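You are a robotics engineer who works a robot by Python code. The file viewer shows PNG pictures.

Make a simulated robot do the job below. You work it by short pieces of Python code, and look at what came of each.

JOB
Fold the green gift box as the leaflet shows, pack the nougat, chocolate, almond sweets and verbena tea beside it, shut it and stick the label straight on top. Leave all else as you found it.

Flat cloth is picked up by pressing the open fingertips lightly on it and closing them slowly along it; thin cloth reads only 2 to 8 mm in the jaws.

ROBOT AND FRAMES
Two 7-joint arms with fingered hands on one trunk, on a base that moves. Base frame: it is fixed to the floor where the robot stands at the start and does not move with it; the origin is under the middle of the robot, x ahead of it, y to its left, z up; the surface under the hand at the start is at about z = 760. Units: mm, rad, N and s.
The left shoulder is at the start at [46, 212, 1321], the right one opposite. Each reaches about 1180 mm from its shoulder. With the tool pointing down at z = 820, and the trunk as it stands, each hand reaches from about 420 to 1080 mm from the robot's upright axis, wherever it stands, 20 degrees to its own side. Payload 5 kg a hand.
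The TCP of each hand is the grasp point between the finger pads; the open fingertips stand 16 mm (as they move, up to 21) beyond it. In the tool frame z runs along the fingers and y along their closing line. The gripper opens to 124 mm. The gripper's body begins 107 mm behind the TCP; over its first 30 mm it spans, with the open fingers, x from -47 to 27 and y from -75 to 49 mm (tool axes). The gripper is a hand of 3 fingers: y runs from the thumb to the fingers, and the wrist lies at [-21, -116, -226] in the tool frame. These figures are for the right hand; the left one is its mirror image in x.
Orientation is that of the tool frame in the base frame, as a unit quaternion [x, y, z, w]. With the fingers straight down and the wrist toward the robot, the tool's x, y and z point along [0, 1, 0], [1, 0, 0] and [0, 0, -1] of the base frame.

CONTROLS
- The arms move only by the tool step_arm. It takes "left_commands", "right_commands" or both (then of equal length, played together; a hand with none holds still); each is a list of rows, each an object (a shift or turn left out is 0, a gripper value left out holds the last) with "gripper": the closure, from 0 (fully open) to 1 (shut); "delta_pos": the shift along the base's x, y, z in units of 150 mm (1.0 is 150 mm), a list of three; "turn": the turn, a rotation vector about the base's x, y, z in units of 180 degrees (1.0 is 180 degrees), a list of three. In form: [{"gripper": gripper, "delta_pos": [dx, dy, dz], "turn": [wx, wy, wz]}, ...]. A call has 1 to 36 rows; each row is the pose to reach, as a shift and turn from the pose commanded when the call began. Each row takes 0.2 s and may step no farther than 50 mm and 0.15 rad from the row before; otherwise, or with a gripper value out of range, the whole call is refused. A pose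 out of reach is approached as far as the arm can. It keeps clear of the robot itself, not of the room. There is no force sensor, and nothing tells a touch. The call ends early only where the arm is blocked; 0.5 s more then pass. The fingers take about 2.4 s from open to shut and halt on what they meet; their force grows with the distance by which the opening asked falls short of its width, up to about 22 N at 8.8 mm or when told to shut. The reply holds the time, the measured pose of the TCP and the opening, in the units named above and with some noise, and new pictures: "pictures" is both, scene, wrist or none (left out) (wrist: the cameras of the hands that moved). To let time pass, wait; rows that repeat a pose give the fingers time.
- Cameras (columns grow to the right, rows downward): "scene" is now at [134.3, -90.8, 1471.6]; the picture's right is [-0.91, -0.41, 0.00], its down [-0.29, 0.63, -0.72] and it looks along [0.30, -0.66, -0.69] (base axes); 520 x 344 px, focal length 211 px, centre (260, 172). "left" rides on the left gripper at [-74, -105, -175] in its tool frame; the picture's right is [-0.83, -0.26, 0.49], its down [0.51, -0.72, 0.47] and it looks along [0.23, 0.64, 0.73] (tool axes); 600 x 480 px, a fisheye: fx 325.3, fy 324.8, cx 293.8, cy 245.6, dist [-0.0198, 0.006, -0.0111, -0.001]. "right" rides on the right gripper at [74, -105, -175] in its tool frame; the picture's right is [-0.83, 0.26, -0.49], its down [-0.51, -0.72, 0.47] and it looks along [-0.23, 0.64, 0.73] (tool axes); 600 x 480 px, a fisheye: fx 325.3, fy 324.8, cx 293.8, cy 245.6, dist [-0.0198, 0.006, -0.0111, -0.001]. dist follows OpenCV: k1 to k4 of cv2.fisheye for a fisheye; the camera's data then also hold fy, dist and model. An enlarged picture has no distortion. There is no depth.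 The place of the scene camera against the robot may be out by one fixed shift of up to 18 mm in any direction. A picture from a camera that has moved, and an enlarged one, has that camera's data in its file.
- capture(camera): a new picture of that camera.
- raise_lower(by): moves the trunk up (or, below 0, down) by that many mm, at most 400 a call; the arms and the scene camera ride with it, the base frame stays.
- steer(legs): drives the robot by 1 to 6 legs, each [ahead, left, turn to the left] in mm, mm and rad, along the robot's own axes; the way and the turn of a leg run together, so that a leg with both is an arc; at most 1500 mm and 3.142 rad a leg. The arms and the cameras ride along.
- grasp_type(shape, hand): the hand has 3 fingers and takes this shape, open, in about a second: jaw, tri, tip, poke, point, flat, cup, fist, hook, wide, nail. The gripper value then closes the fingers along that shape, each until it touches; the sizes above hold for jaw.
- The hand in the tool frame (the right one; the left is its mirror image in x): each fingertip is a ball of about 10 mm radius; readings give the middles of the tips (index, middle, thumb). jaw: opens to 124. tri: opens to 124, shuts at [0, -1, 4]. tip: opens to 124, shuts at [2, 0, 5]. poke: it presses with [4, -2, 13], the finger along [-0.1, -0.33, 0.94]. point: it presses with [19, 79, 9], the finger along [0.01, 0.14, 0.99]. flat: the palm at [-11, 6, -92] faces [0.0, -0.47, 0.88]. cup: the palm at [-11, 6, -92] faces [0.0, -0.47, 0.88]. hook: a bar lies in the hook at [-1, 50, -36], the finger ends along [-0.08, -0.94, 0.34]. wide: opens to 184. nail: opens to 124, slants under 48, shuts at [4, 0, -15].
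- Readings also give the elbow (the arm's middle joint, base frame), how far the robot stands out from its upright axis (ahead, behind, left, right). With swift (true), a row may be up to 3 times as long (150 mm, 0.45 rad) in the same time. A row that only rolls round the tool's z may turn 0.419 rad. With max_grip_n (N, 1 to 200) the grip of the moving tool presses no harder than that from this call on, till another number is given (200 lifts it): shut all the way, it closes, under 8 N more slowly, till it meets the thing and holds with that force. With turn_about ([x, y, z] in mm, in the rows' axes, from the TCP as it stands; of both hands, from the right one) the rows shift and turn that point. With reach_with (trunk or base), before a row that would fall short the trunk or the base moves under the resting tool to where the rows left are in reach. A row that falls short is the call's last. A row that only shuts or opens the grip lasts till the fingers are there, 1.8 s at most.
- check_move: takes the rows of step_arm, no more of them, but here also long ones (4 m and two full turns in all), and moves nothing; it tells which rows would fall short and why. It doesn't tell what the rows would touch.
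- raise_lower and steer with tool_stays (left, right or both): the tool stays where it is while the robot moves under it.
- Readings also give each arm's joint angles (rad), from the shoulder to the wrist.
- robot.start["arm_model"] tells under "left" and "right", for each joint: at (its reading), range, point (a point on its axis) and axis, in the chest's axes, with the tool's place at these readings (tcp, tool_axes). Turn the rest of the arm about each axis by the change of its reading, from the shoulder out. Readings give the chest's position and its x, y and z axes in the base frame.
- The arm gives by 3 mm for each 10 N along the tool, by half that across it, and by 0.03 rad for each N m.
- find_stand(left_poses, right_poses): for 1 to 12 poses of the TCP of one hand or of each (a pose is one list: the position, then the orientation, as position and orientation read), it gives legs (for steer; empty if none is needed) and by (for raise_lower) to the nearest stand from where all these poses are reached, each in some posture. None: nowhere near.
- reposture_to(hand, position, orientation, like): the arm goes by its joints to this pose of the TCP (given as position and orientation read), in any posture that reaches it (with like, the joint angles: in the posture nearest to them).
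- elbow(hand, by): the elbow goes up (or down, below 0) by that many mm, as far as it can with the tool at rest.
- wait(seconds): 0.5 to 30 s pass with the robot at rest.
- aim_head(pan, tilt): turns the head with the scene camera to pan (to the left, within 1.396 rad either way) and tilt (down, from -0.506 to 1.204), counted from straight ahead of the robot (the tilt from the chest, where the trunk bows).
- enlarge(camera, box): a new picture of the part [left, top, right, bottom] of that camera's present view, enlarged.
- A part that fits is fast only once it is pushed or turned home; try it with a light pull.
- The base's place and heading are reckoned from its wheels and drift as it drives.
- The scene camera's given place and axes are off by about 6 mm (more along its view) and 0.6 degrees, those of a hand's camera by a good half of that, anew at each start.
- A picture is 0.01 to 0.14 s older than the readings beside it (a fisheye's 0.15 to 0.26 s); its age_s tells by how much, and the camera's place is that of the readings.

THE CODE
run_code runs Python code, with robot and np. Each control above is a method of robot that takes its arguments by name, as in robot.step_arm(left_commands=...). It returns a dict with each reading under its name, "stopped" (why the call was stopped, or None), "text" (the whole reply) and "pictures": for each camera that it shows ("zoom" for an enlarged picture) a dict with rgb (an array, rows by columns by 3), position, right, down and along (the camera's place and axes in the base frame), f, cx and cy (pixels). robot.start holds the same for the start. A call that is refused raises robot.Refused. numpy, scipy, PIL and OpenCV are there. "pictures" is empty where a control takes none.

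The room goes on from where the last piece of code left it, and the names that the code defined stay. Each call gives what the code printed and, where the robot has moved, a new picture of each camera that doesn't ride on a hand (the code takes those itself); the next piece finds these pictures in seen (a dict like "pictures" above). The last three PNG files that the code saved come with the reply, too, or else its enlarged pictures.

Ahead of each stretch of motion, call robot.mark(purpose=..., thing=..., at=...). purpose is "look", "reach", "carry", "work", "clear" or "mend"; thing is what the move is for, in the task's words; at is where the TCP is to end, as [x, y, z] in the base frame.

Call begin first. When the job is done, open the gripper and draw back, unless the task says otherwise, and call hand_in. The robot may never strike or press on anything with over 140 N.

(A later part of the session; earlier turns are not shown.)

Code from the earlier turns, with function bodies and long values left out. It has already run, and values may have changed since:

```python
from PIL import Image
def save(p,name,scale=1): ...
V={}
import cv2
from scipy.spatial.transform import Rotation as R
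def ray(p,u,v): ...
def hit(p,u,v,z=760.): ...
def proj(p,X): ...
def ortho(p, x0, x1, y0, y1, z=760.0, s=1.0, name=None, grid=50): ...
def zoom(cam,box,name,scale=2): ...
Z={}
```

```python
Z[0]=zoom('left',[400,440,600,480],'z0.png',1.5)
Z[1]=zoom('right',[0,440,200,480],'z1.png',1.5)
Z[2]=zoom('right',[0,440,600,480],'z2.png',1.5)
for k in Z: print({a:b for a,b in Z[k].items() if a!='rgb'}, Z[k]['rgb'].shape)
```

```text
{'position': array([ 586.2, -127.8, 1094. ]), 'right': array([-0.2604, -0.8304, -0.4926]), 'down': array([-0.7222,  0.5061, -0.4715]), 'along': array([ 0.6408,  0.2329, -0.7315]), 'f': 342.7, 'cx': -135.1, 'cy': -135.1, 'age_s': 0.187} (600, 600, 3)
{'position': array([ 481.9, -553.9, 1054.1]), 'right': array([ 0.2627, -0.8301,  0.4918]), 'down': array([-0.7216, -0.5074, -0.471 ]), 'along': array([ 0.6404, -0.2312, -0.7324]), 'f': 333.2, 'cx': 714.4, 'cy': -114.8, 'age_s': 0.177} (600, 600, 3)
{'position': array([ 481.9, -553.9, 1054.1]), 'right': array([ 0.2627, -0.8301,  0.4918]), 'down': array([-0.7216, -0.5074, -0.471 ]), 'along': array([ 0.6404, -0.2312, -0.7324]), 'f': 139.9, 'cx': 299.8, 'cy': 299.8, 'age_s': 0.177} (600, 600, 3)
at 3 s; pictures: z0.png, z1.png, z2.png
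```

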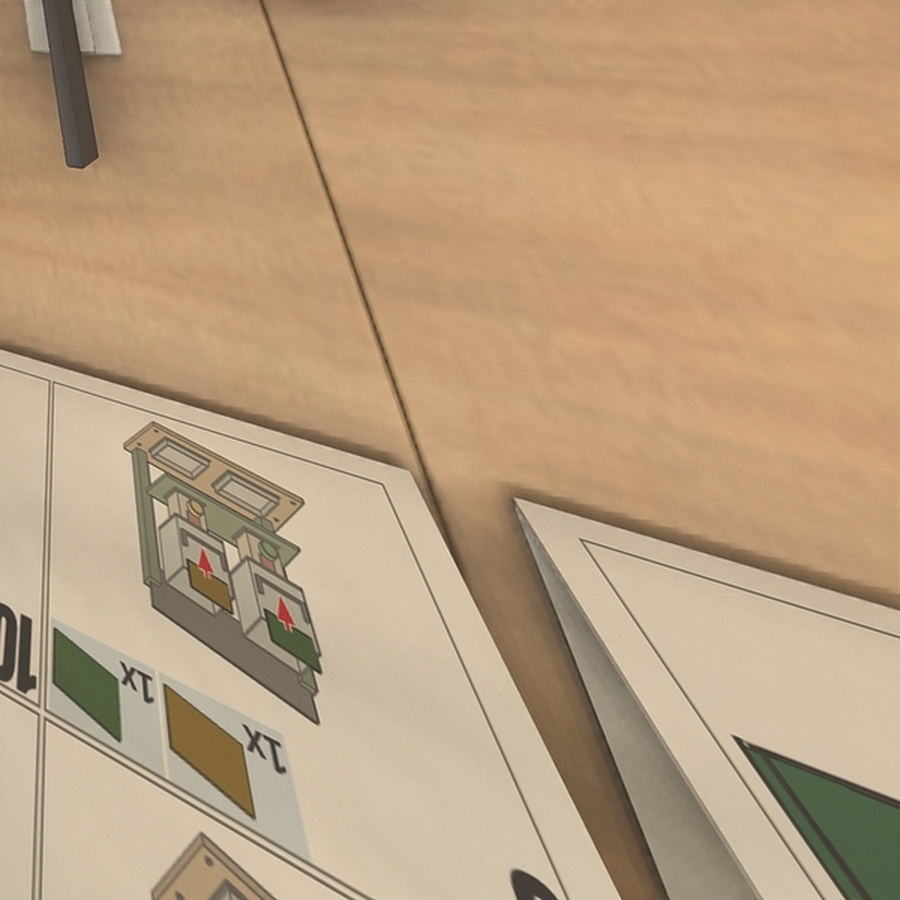

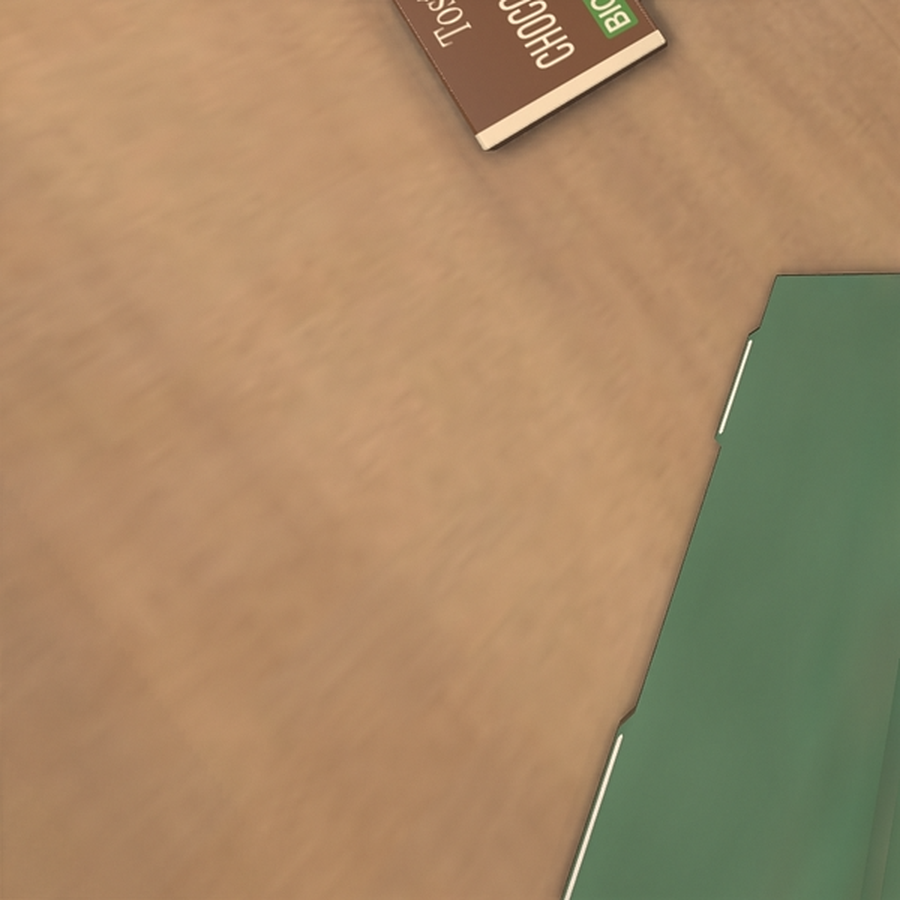

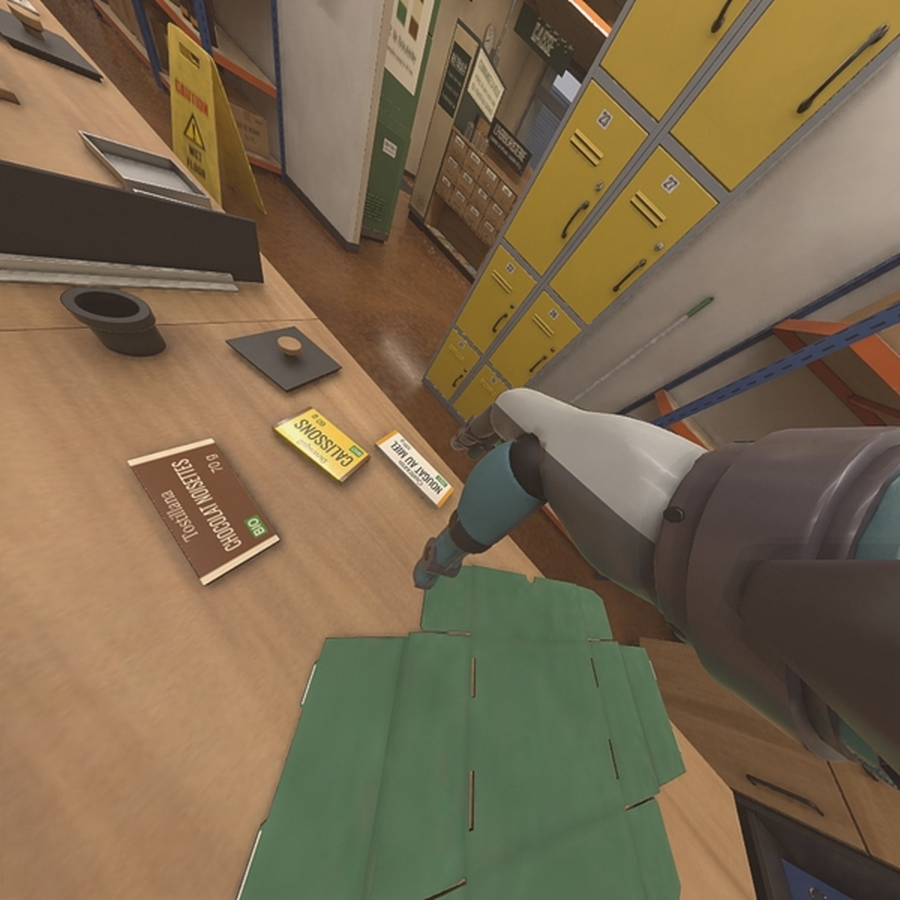

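```python
p=V['a']
for n,(u,v) in dict(lockL=(505,320),lockR=(620,325),shelfleg=(722,340),mop=(660,312),wallL=(490,275),wall2=(280,255),sign1=(175,300)).items(): print(n,hit(p,u/2,v/2,0).round())
p=V['s']
for n,(u,v) in dict(lockL=(175,415),lockR=(312,352),shelfleg=(400,295),shelfb=(368,262),desk=(640,262),mop=(350,312)).items(): print(n,hit(p,u/2,v/2,0).round())
p=V['b']
for n,(u,v) in dict(pallet1=(365,312),pallet2=(447,298),sign=(607,315),wall=(705,312),steel=(190,380),bucket=(105,355)).items(): print(n,hit(p,u/2,v/2,0).round())
a=ortho(V['a'],-1500,3500,-3000,3000,z=0,s=0.18,grid=500)
b=ortho(V['b'],-1500,3500,-3000,3000,z=0,s=0.18,grid=500)
s=ortho(V['s'],-1500,3500,-3000,3000,z=0,s=0.18,grid=500)
Image.fromarray(a).save('a.png');Image.fromarray(b).save('b.png');Image.fromarray(s).save('s.png')
```

```text
lockL [1900. -471.    0.]
lockR [ 1679. -1049.     0.]
shelfleg [ 1416. -1497.     0.]
mop [ 1714. -1312.     0.]
wallL [2345. -499.    0.]
wall2 [2979.  765.    0.]
sign1 [2630. 1291.    0.]
lockL [1941. -483.    0.]
lockR [ 1690. -1021.     0.]
shelfleg [ 1573. -1586.     0.]
shelfb [ 1967. -1788.     0.]
desk [  394. -2503.     0.]
mop [ 1730. -1345.     0.]
pallet1 [1444. 2557.    0.]
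pallet2 [1953. 2272.    0.]
sign [2500. 1237.    0.]
wall [2979.  733.   -0.]
steel [ 391. 2642.    0.]
bucket [ 145. 3302.    0.]
at 3 s; pictures: a.png, b.png, s.png
```

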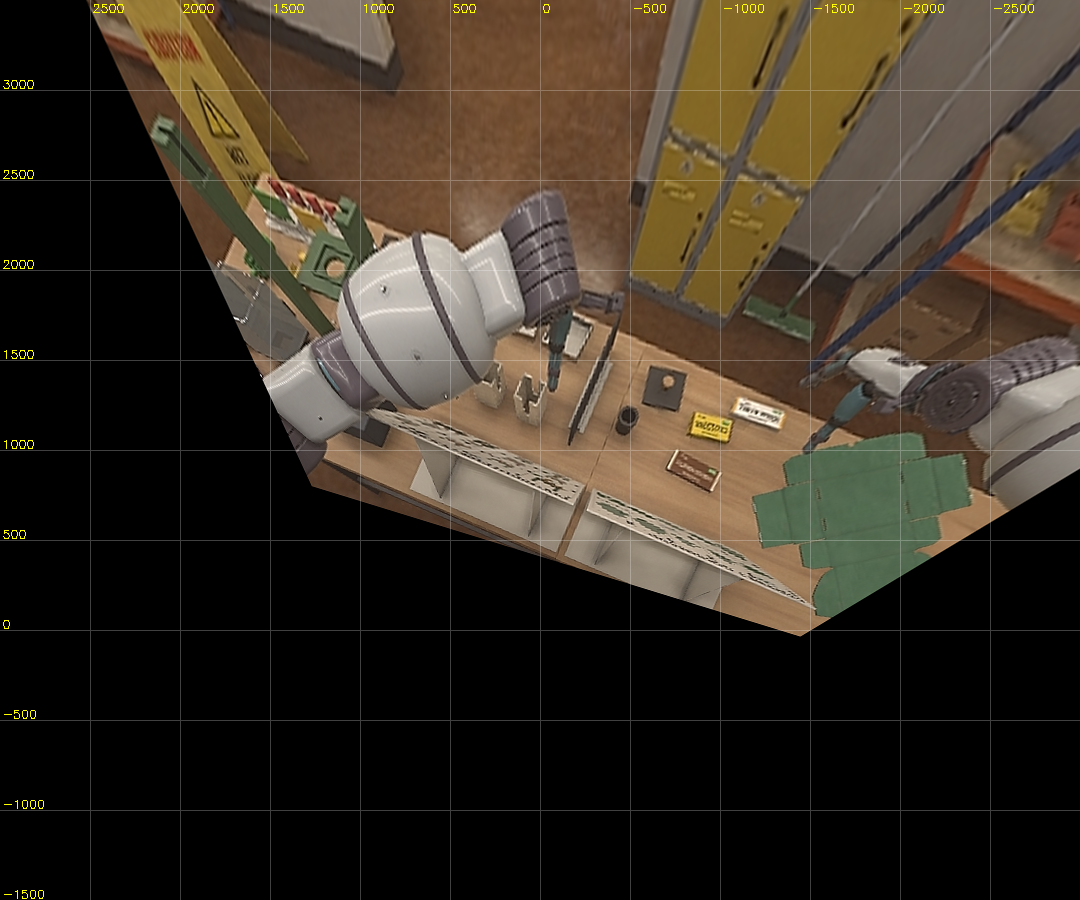

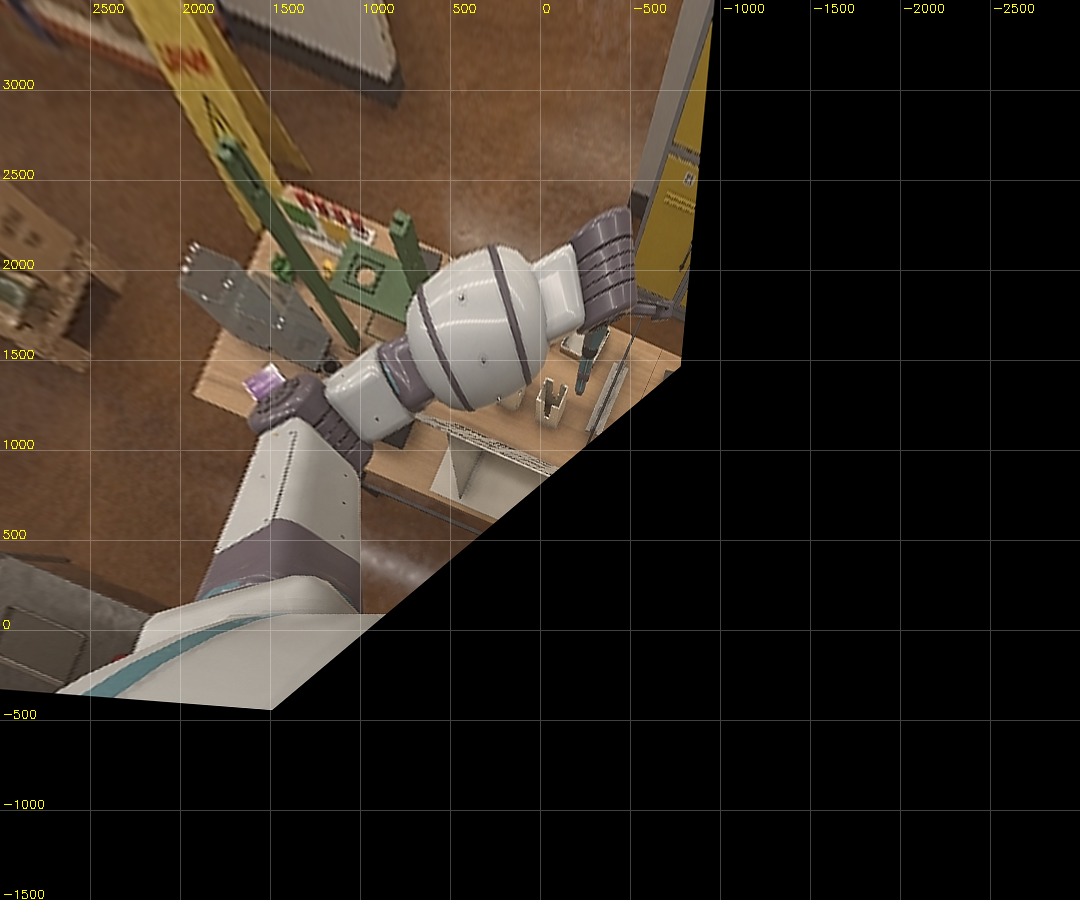

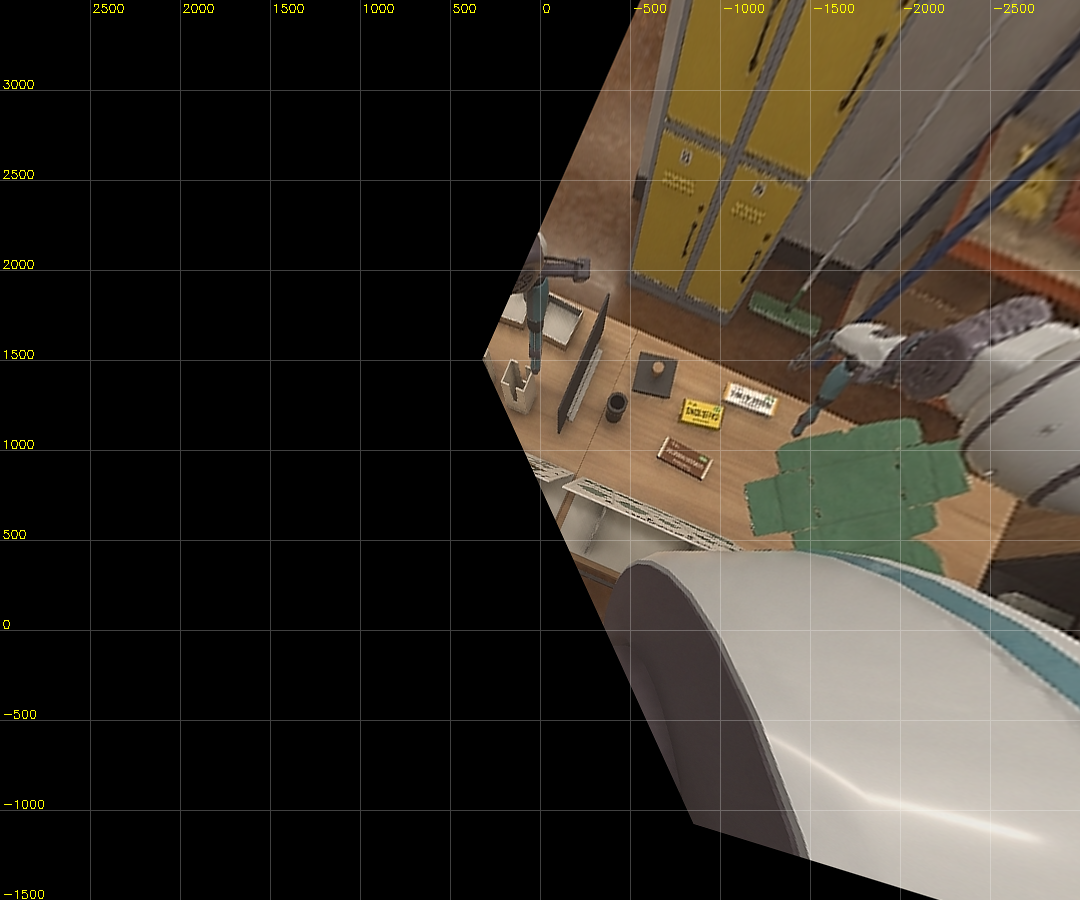

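```python
Z[0]=zoom('right',[150,470,500,480],'z0.png',1.5)
Z[1]=zoom('right',[380,470,600,480],'z1.png',1.5)
r=robot.aim_head(pan=-0.75,tilt=0.95); V['c']=r['pictures']['scene']; save(V['c'],'c.png',2)
```

```text
at 5 s; pictures: scene, z0.png, z1.png, c.png
```

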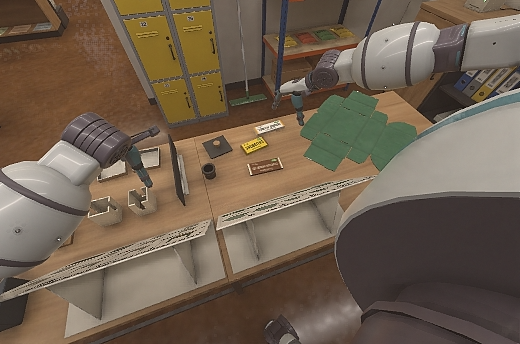

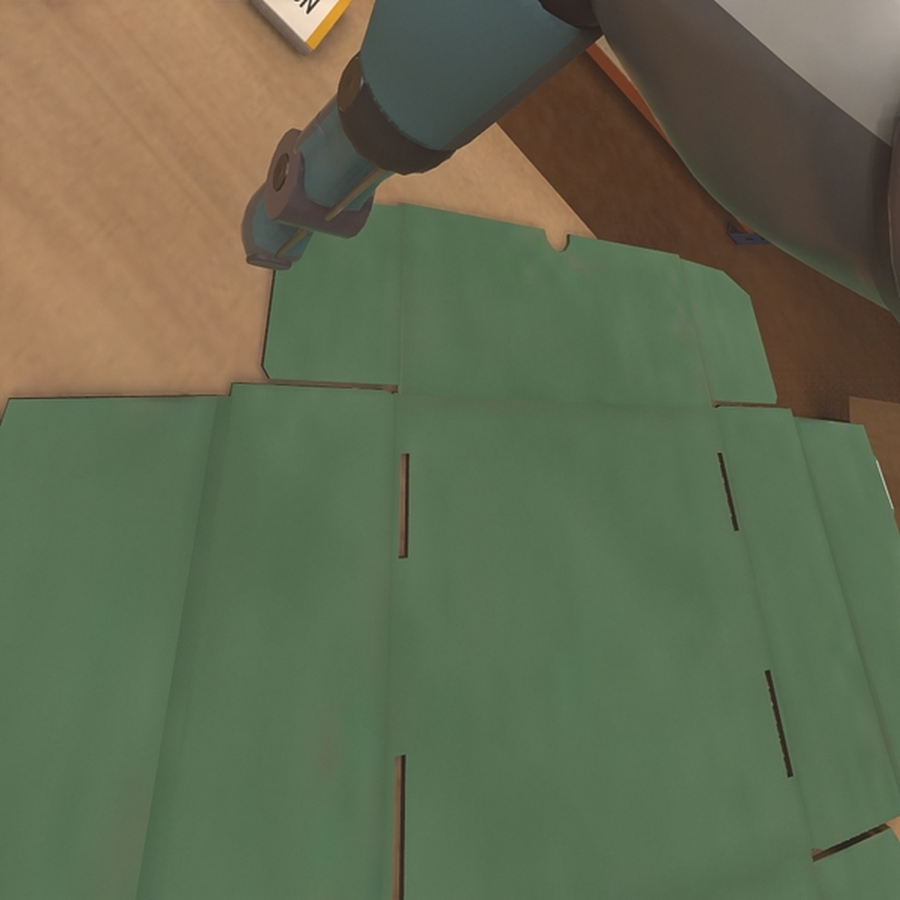

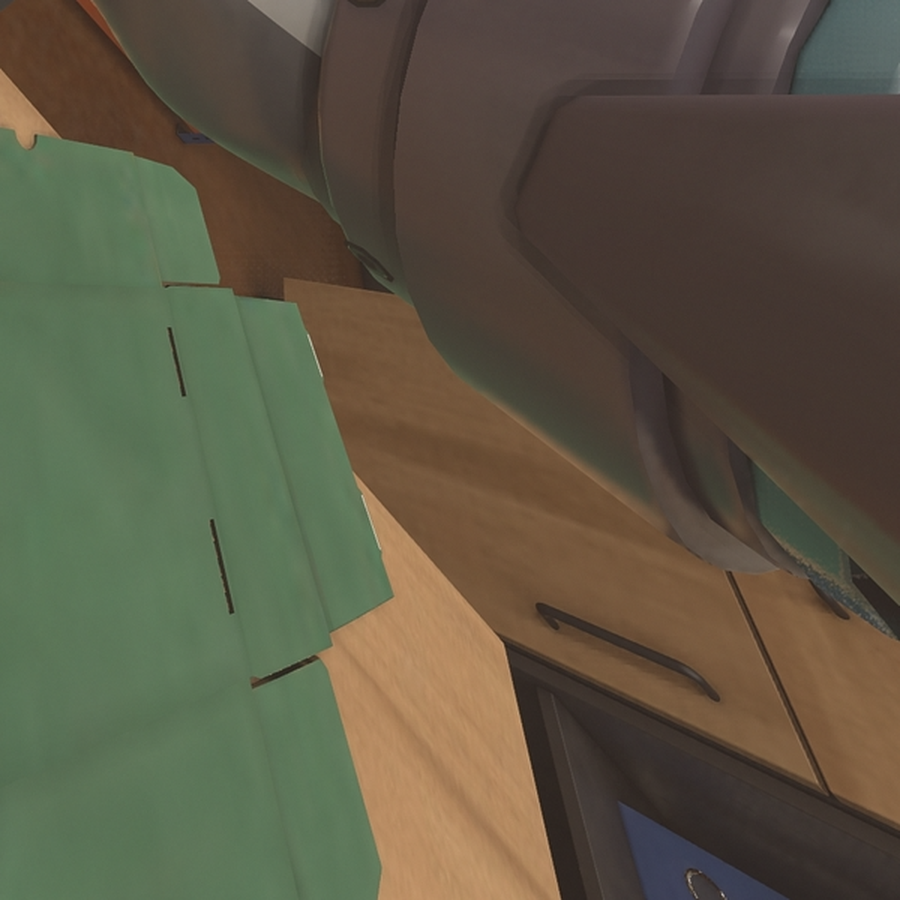

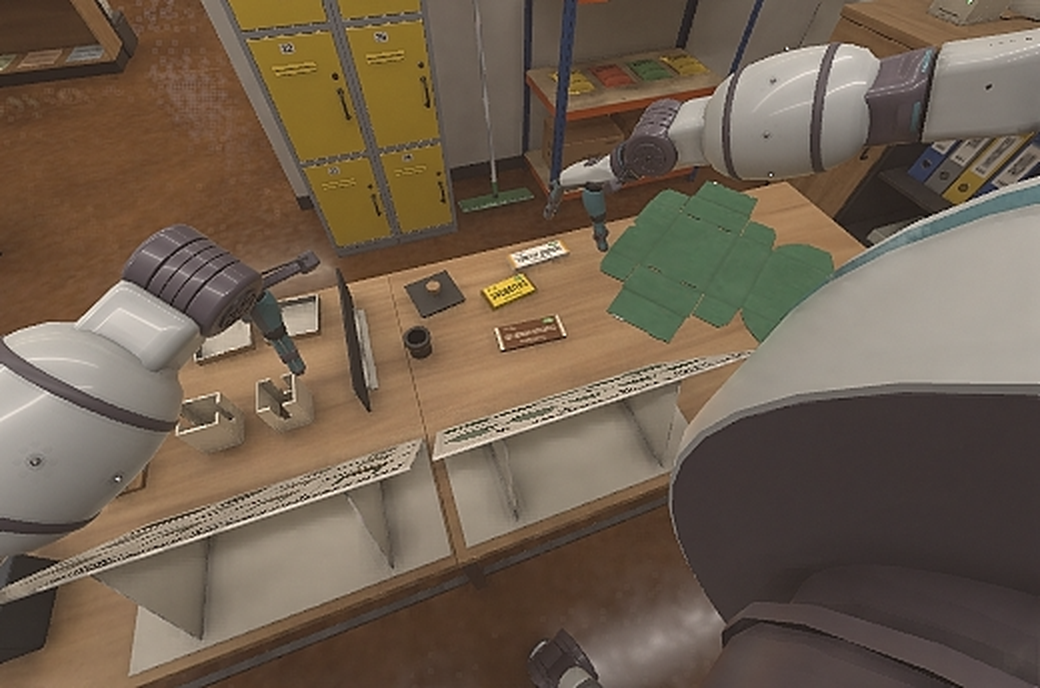

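```python
Z['b0']=zoom('scene',[295,80,430,175],'z0.png',2)
Z['lf']=zoom('scene',[210,170,380,240],'z1.png',2)
ortho(Z['b0'],0,700,-1300,-520,z=762,s=1.4,name='o.png');
# triangulate leaflet top edge
def tri(obs):
    A=np.zeros((3,3));b=np.zeros(3)
    for p,u,v in obs:
        d=ray(p,u,v);M=np.eye(3)-np.outer(d,d);A+=M;b+=M@np.array(p['position'])
    X=np.linalg.solve(A,b)
    return X,[ (proj(p,X)-[u,v]).round(1) for p,u,v in obs]
print(V['c']['position'],V['a']['position'],V['s']['position'])
print(tri([(V['c'],434/2,459/2),(V['s'],318/2,638/2),(V['a'],545/2,561/2)]))
print(tri([(V['c'],438/2,432/2),(V['s'],329/2,590/2),(V['a'],543/2,527/2)]))
```

```text
[ 156.3  -59.  1453.8] [ 188.8  -29.5 1472.4] [ 134.3  -90.8 1471.6]
(array([ 334.12824695, -100.78142427, 1026.25895849]), [array([-0.6, -0. ]), array([ 0.4, -0.1]), array([0.2, 0.1])])
(array([ 457.9517059 , -153.49159361,  805.44932961]), [array([-0.6,  0.3]), array([0.5, 1.2]), array([ 0.9, -1.1])])
at 5 s; pictures: z0.png, z1.png, o.png
```

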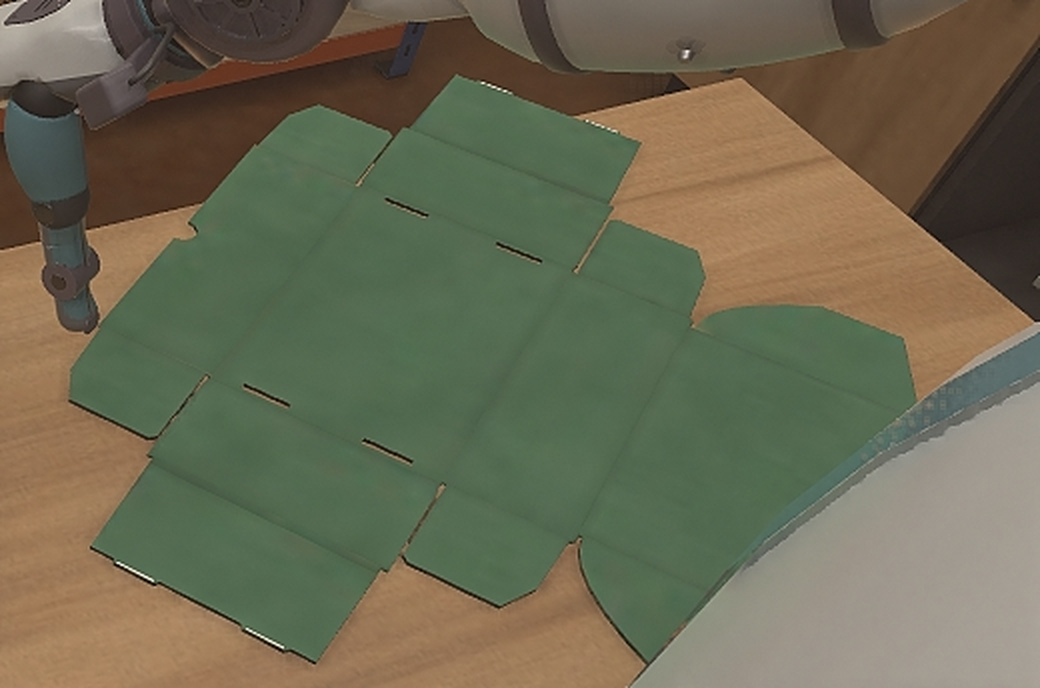

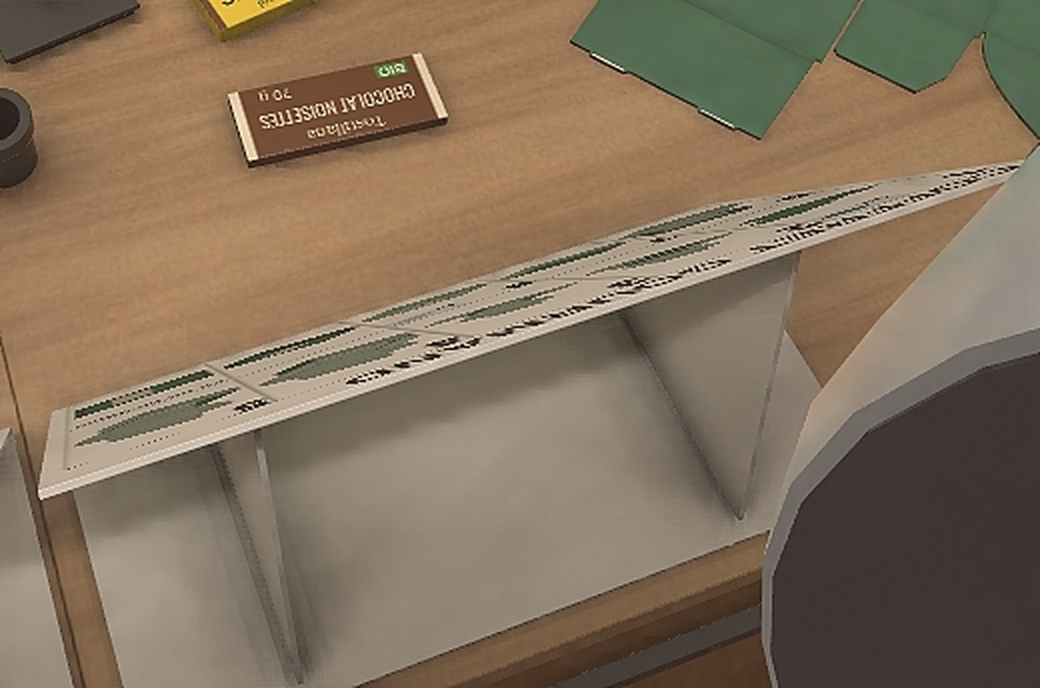

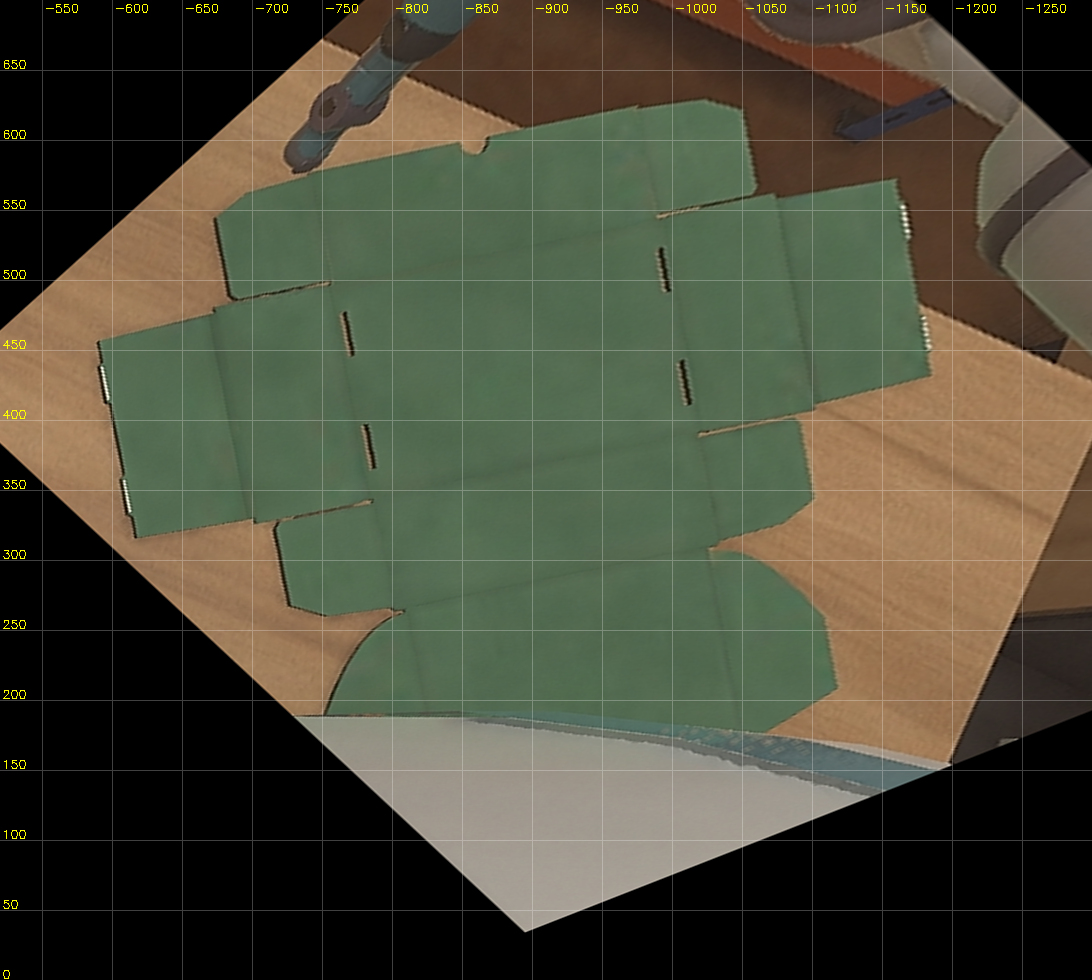

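```python
Z['r1']=zoom('right',[100,380,400,480],'z1.png',1.5)
ortho(Z['r1'],280,640,-900,-540,z=762,s=2.5,name='o1.png')
ortho(Z['b0'],280,640,-900,-540,z=762,s=2.5,name='o2.png');
Z['e']=zoom('right',[130,455,190,480],'z2.png',1.5)
```

```text
at 5 s; pictures: o1.png, o2.png, z2.png
```

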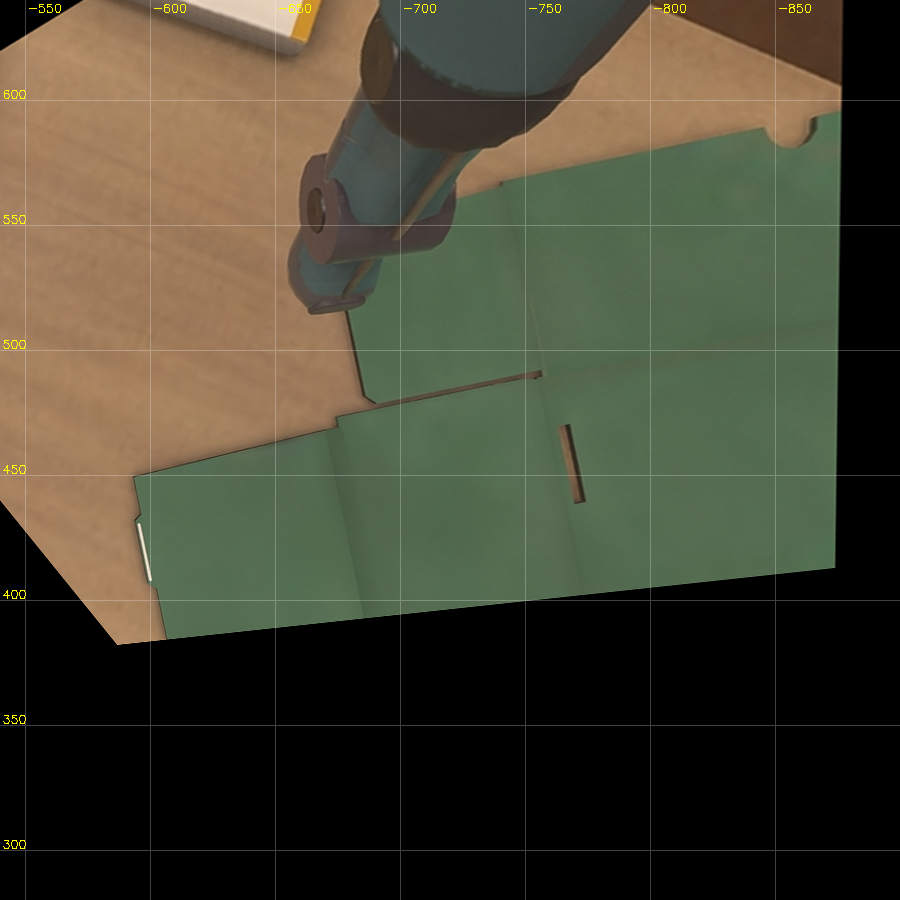

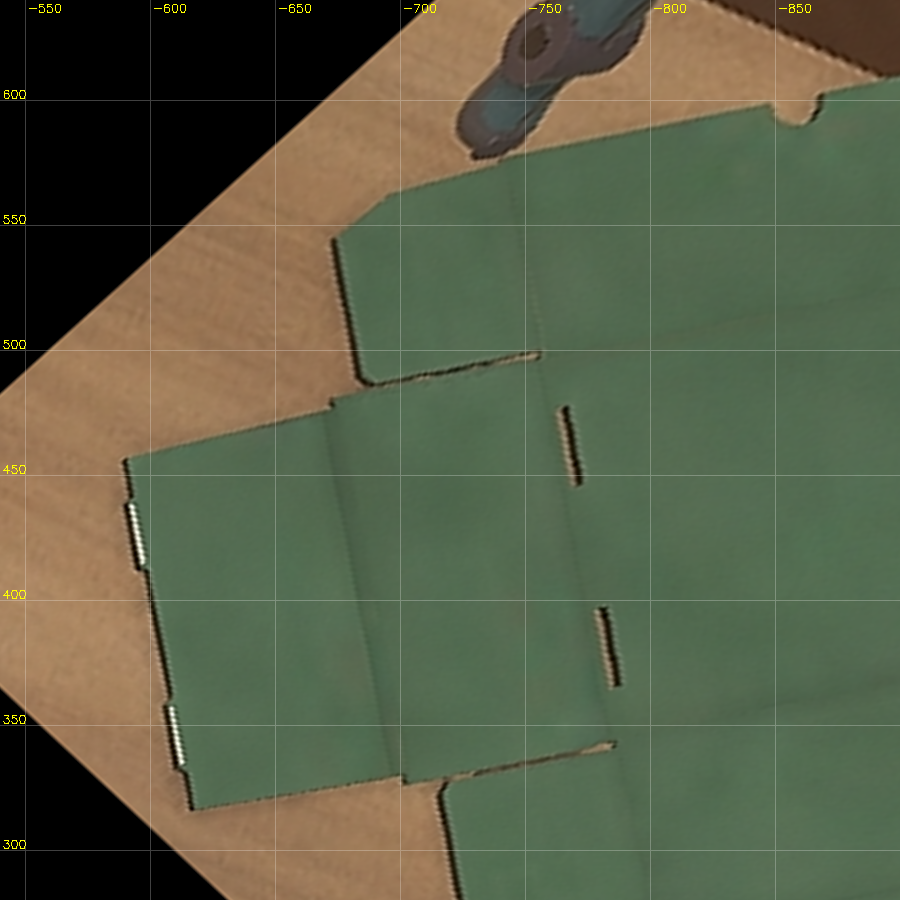

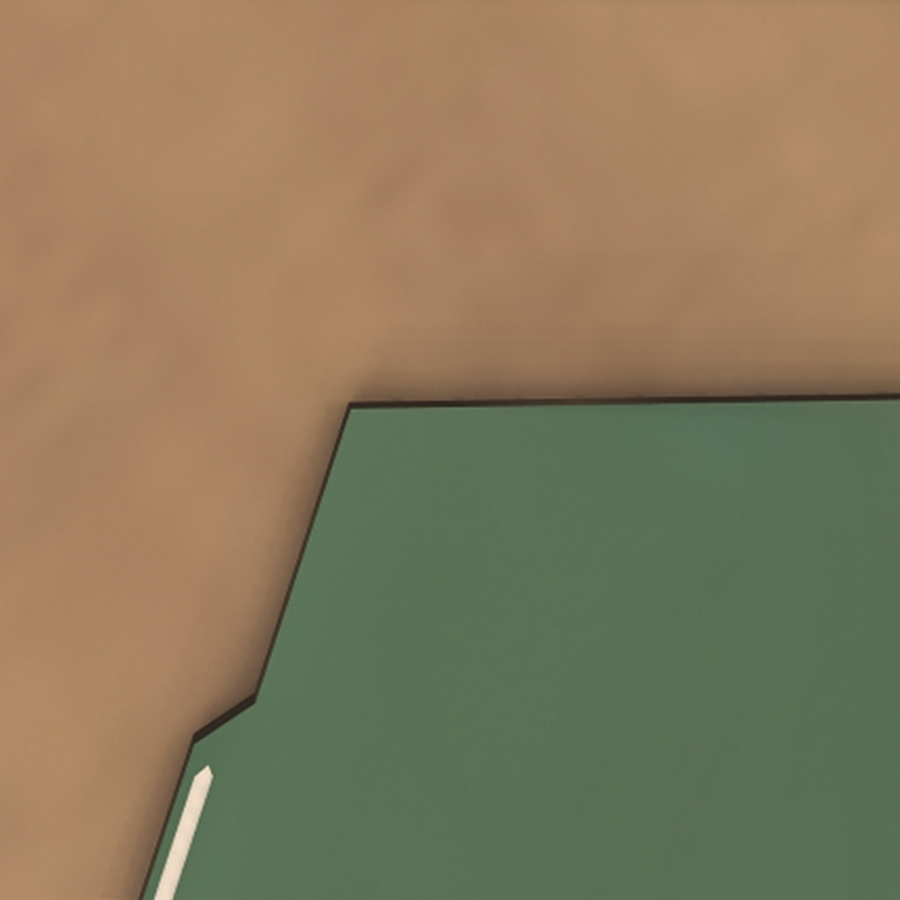

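```python
TH=-0.385
U=np.array([np.cos(TH),np.sin(TH),0]);Vv=np.array([-np.sin(TH),np.cos(TH),0])
def uv(X): X=np.asarray(X,float); return np.array([X@U,X@Vv,X[2]]).round()
def T(n,obs):
    X,e=tri(obs); print(n,X.round(),'uv',uv(X),np.abs(e).max())
    return X
T('Lleaf top right',[(V['c'],409/2,469/2),(V['a'],520/2,559/2)])
T('Lleaf top left',[(V['a'],166/2,519/2),(V['b'],562/2,478/2)])
T('post top',[(V['a'],25/2,310/2),(V['b'],563/2,286/2)])
T('post2 top',[(V['a'],208/2,323/2),(V['b'],653/2,354/2)])
T('panel top far',[(V['c'],338/2,270/2),(V['l0'],815/2,283/2),(V['r0'],190/2,30/2)])
T('panel top near',[(V['c'],370/2,408/2),(V['l0'],875/2,862/2)])
T('cabinet corner',[(V['c'],842/2,8/2),(V['s'],592/2,104/2)])
print('wheel',hit(V['c'],545/2,650/2,150).round(),hit(V['c'],560/2,635/2,100).round())
for n,(p,u,v) in dict(c1=(V['b'],406/2,355/2),c2=(V['c'],787/2,183/2),e1=(V['c'],458/2,565/2),e2=(V['c'],387/2,277/2),e3=(V['b'],500/2,556/2)).items(): print(n,hit(p,u,v).round(),uv(hit(p,u,v)))
Z['d']=zoom('left',[50,400,150,480],'z0.png',1.5)
Z['w']=zoom('scene',[200,260,400,344],'z1.png',2)
```

```text
Lleaf top right [ 345.  -77. 1020.] uv [ 349.   58. 1020.] 0.3
Lleaf top left [ 459.  241. 1073.] uv [ 335.  396. 1073.] 1.3
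post top [ 891.  543. 1067.] uv [ 622.  838. 1067.] 1.6
post2 top [ 797.  281. 1052.] uv [ 634.  560. 1052.] 1.3
panel top far [ 854. -213.  843.] uv [871. 123. 843.] 2.5
panel top near [583. -97. 788.] uv [577. 129. 788.] 1.0
cabinet corner [ 1034. -3284.   649.] uv [ 2192. -2655.   649.] 0.8
wheel [108. -99. 150.] [ 102. -153.  100.]
c1 [730. 974. 760.] [ 311. 1177.  760.]
c2 [  416. -1313.   760.] [  878. -1061.   760.]
e1 [289. -59. 760.] [290.  54. 760.]
e2 [ 863. -304.  760.] [914.  43. 760.]
e3 [462. 356. 760.] [294. 503. 760.]
at 5 s; pictures: z0.png, z1.png
```

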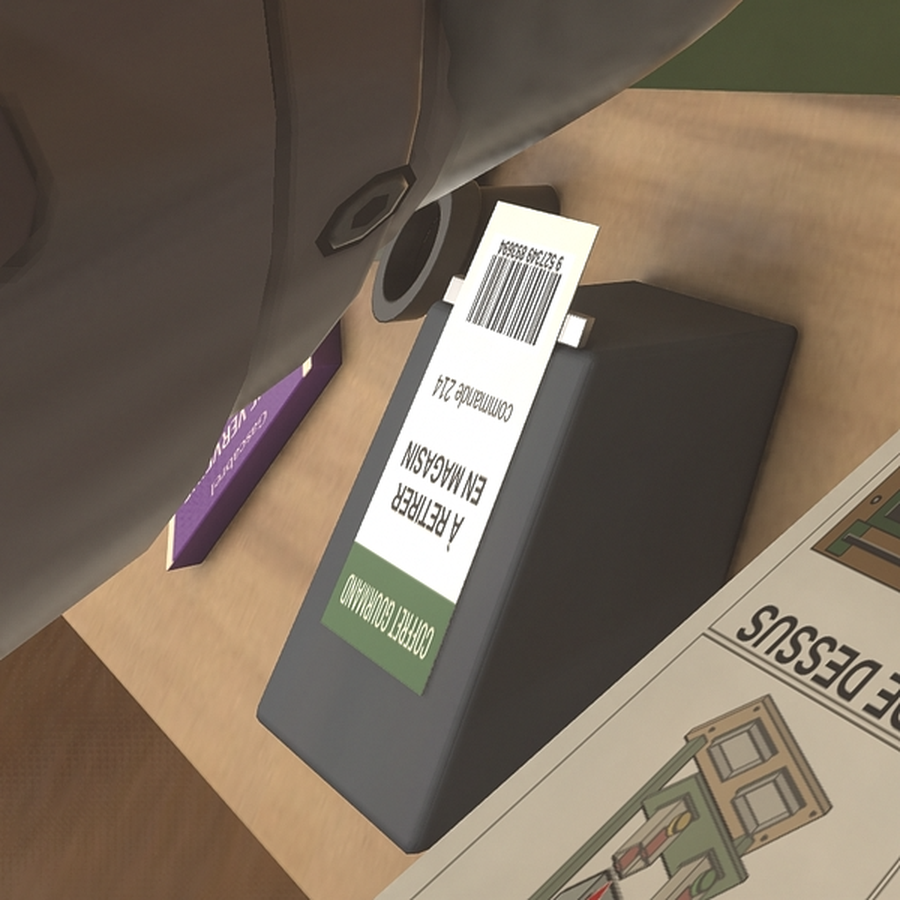

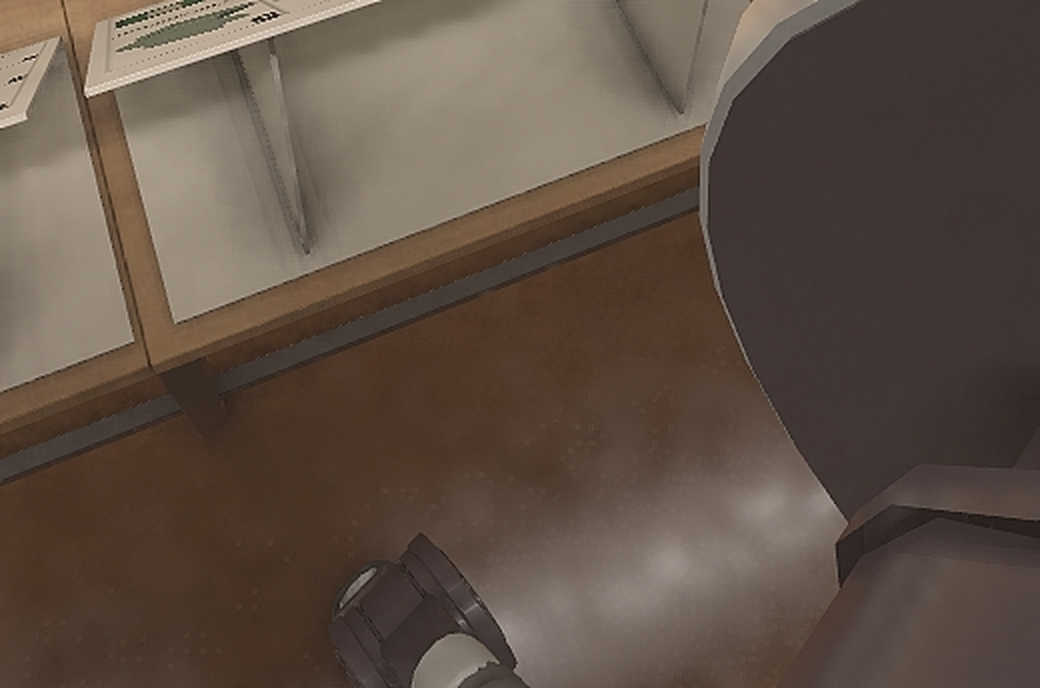

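```python
R0=R.from_matrix(np.array([[0,1,0],[1,0,0],[0,0,-1.]]).T)
def Rz(a): return R.from_rotvec([0,0,a])
def down(yaw): return Rz(yaw)*R0
S={'r':robot.start}
CMD={}
def sync(r=None,hands=('left','right')):
    r=r or S['r']
    for h in hands: CMD[h]=[np.array(r[h+'_position'],float),R.from_quat(r[h+'_orientation'])]
sync()
def brief(r):
    S['r']=r
    out=f"t={r['time']} stopped={r['stopped']}"
    for h in ('left','right'):
        out+=f"\n {h}: {r[h+'_position']} q{r[h+'_orientation']} open {r[h+'_opening']} elbow {r[h+'_elbow']} j {r[h+'_joint angles']}"
    print(out)
def plan(left=None,right=None,step=45.,astep=0.135):
    # each: list of waypoints (pos, rot, grip[, rows]); None keeps the last
    W={'left':left,'right':right}; W={h:w for h,w in W.items() if w}
    n=max(len(w) for w in W.values())
    cur={h:[CMD[h][0].copy(),CMD[h][1]] for h in W}; out={h:[] for h in W}
    for i in range(n):
        tg={};k=1
        for h,w in W.items():
            wp=w[i] if i<len(w) and w[i] is not None else (None,None,None)
            p=cur[h][0] if wp[0] is None else np.array(wp[0],float); q=cur[h][1] if wp[1] is None else wp[1]
            g=wp[2] if len(wp)>2 else None
            rv=(q*cur[h][1].inv()).as_rotvec()
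            k=max(k,int(np.ceil(np.linalg.norm(p-cur[h][0])/step-1e-6)),int(np.ceil(np.linalg.norm(rv)/astep-1e-6)),wp[3] if len(wp)>3 else 1)
            tg[h]=(p,q,g,rv)
        for h in W:
            p,q,g,rv=tg[h]
            for j in range(1,k+1):
                out[h].append((cur[h][0]+(p-cur[h][0])*j/k,R.from_rotvec(rv*j/k)*cur[h][1],g))
            cur[h]=[p,q]
    return out
def rows(h,poses):
    o=[]
    for p,q,g in poses:
        d={'delta_pos':((p-CMD[h][0])/150).tolist(),'turn':((q*CMD[h][1].inv()).as_rotvec()/np.pi).tolist()}
        if g is not None: d['gripper']=float(g)
        o.append(d)
    return o
def check(left=None,right=None,**k):
    P=plan(left,right,step=k.get('step',150.),astep=k.get('astep',0.4))
    r=robot.check_move(**{h+'_commands':rows(h,P[h]) for h in P}); print(r['text']); return r
def go(left=None,right=None,step=45.,astep=0.135,quiet=False,**kw):
    P=plan(left,right,step,astep); n=len(next(iter(P.values())))
    nch=int(np.ceil(n/36)); sz=int(np.ceil(n/nch))
    for i in range(0,n,sz):
        r=robot.step_arm(**{h+'_commands':rows(h,P[h][i:i+sz]) for h in P},**kw)
        S['r']=r
        for h in P: CMD[h]=list(P[h][min(i+sz,n)-1][:2])
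        err={h:(np.array(r[h+'_position'])-CMD[h][0]) for h in P}
        if r['stopped']:
            print('STOP',r['stopped'],err); sync(r,P.keys()); break
    if not quiet:
        brief(r); print(' err',{h:e.round(1).tolist() for h,e in err.items()})
    return r
r=check(left=[([660,-20,1100],None,None),([520,200,1200],None,None)],right=[([587,-600,1100],None,None),([520,-230,1200],None,None)])
print({k:v for k,v in r.items() if k!='text'})
```

```text
every row is in reach
left fingertips at the last pose, as now bent (base frame): [[589.0, 190.0, 1196.0], [589.0, 215.0, 1195.0], [446.0, 199.0, 1198.0]]
right fingertips at the last pose, as now bent (base frame): [[590.0, -221.0, 1196.0], [591.0, -246.0, 1195.0], [447.0, -230.0, 1198.0]]
{'stopped': None, 'every row is in reach': '', 'left fingertips at the last pose, as now bent (base frame)': [[589.0, 190.0, 1196.0], [589.0, 215.0, 1195.0], [446.0, 199.0, 1198.0]], 'right fingertips at the last pose, as now bent (base frame)': [[590.0, -221.0, 1196.0], [591.0, -246.0, 1195.0], [447.0, -230.0, 1198.0]], 'pictures': {}}
at 5 s; pictures: scene
```

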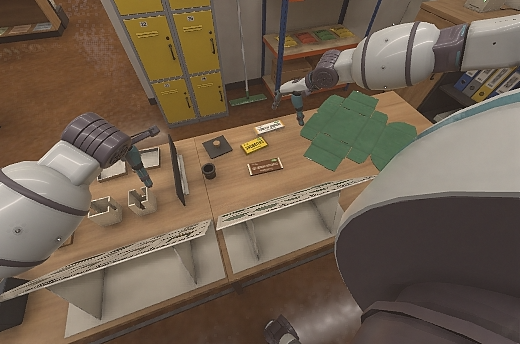

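```python
robot.mark(purpose="reach",thing="verbena tea (hands up for the drive)",at=[620,20,1170])
r=go(left=[([693,-53,1060],None,None),([640,0,1170],None,None)],right=[([587,-610,1060],None,None),([520,-400,1170],None,None)])
print(r['stands out'],r['chest position'])
```

```text
t=8.3 stopped=None
 left: [637.0, -2.1, 1170.3] q[0.707, 0.707, 0.001, 0.0] open 123.7 elbow [464.4, 428.4, 1239.2] j [1.658, 0.539, -1.14, 2.107, 0.88, -1.831, 1.306]
 right: [519.6, -402.4, 1169.0] q[0.707, 0.707, 0.0, -0.001] open 124.0 elbow [64.3, -690.0, 1297.4] j [-0.117, 1.496, 0.674, 2.351, 1.248, -1.309, 0.764]
 err {'left': [-3.0, -2.1, 0.3], 'right': [-0.4, -2.4, -1.0]}
[734.0, 260.0, 516.0, 775.0] [27.5, -0.1, 1328.3]
at 8 s; pictures: scene
```

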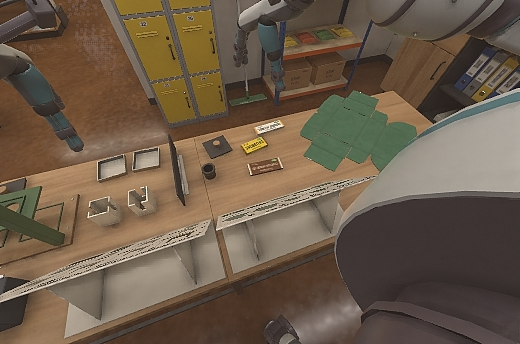

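```python
Z['l1']=zoom('right',[0,440,300,480],'z0.png',1.5)
Z['l2']=zoom('left',[300,440,600,480],'z1.png',1.5)
Z['l3']=zoom('left',[0,400,200,480],'z2.png',1.5)
```

```text
at 8 s; pictures: z0.png, z1.png, z2.png
```

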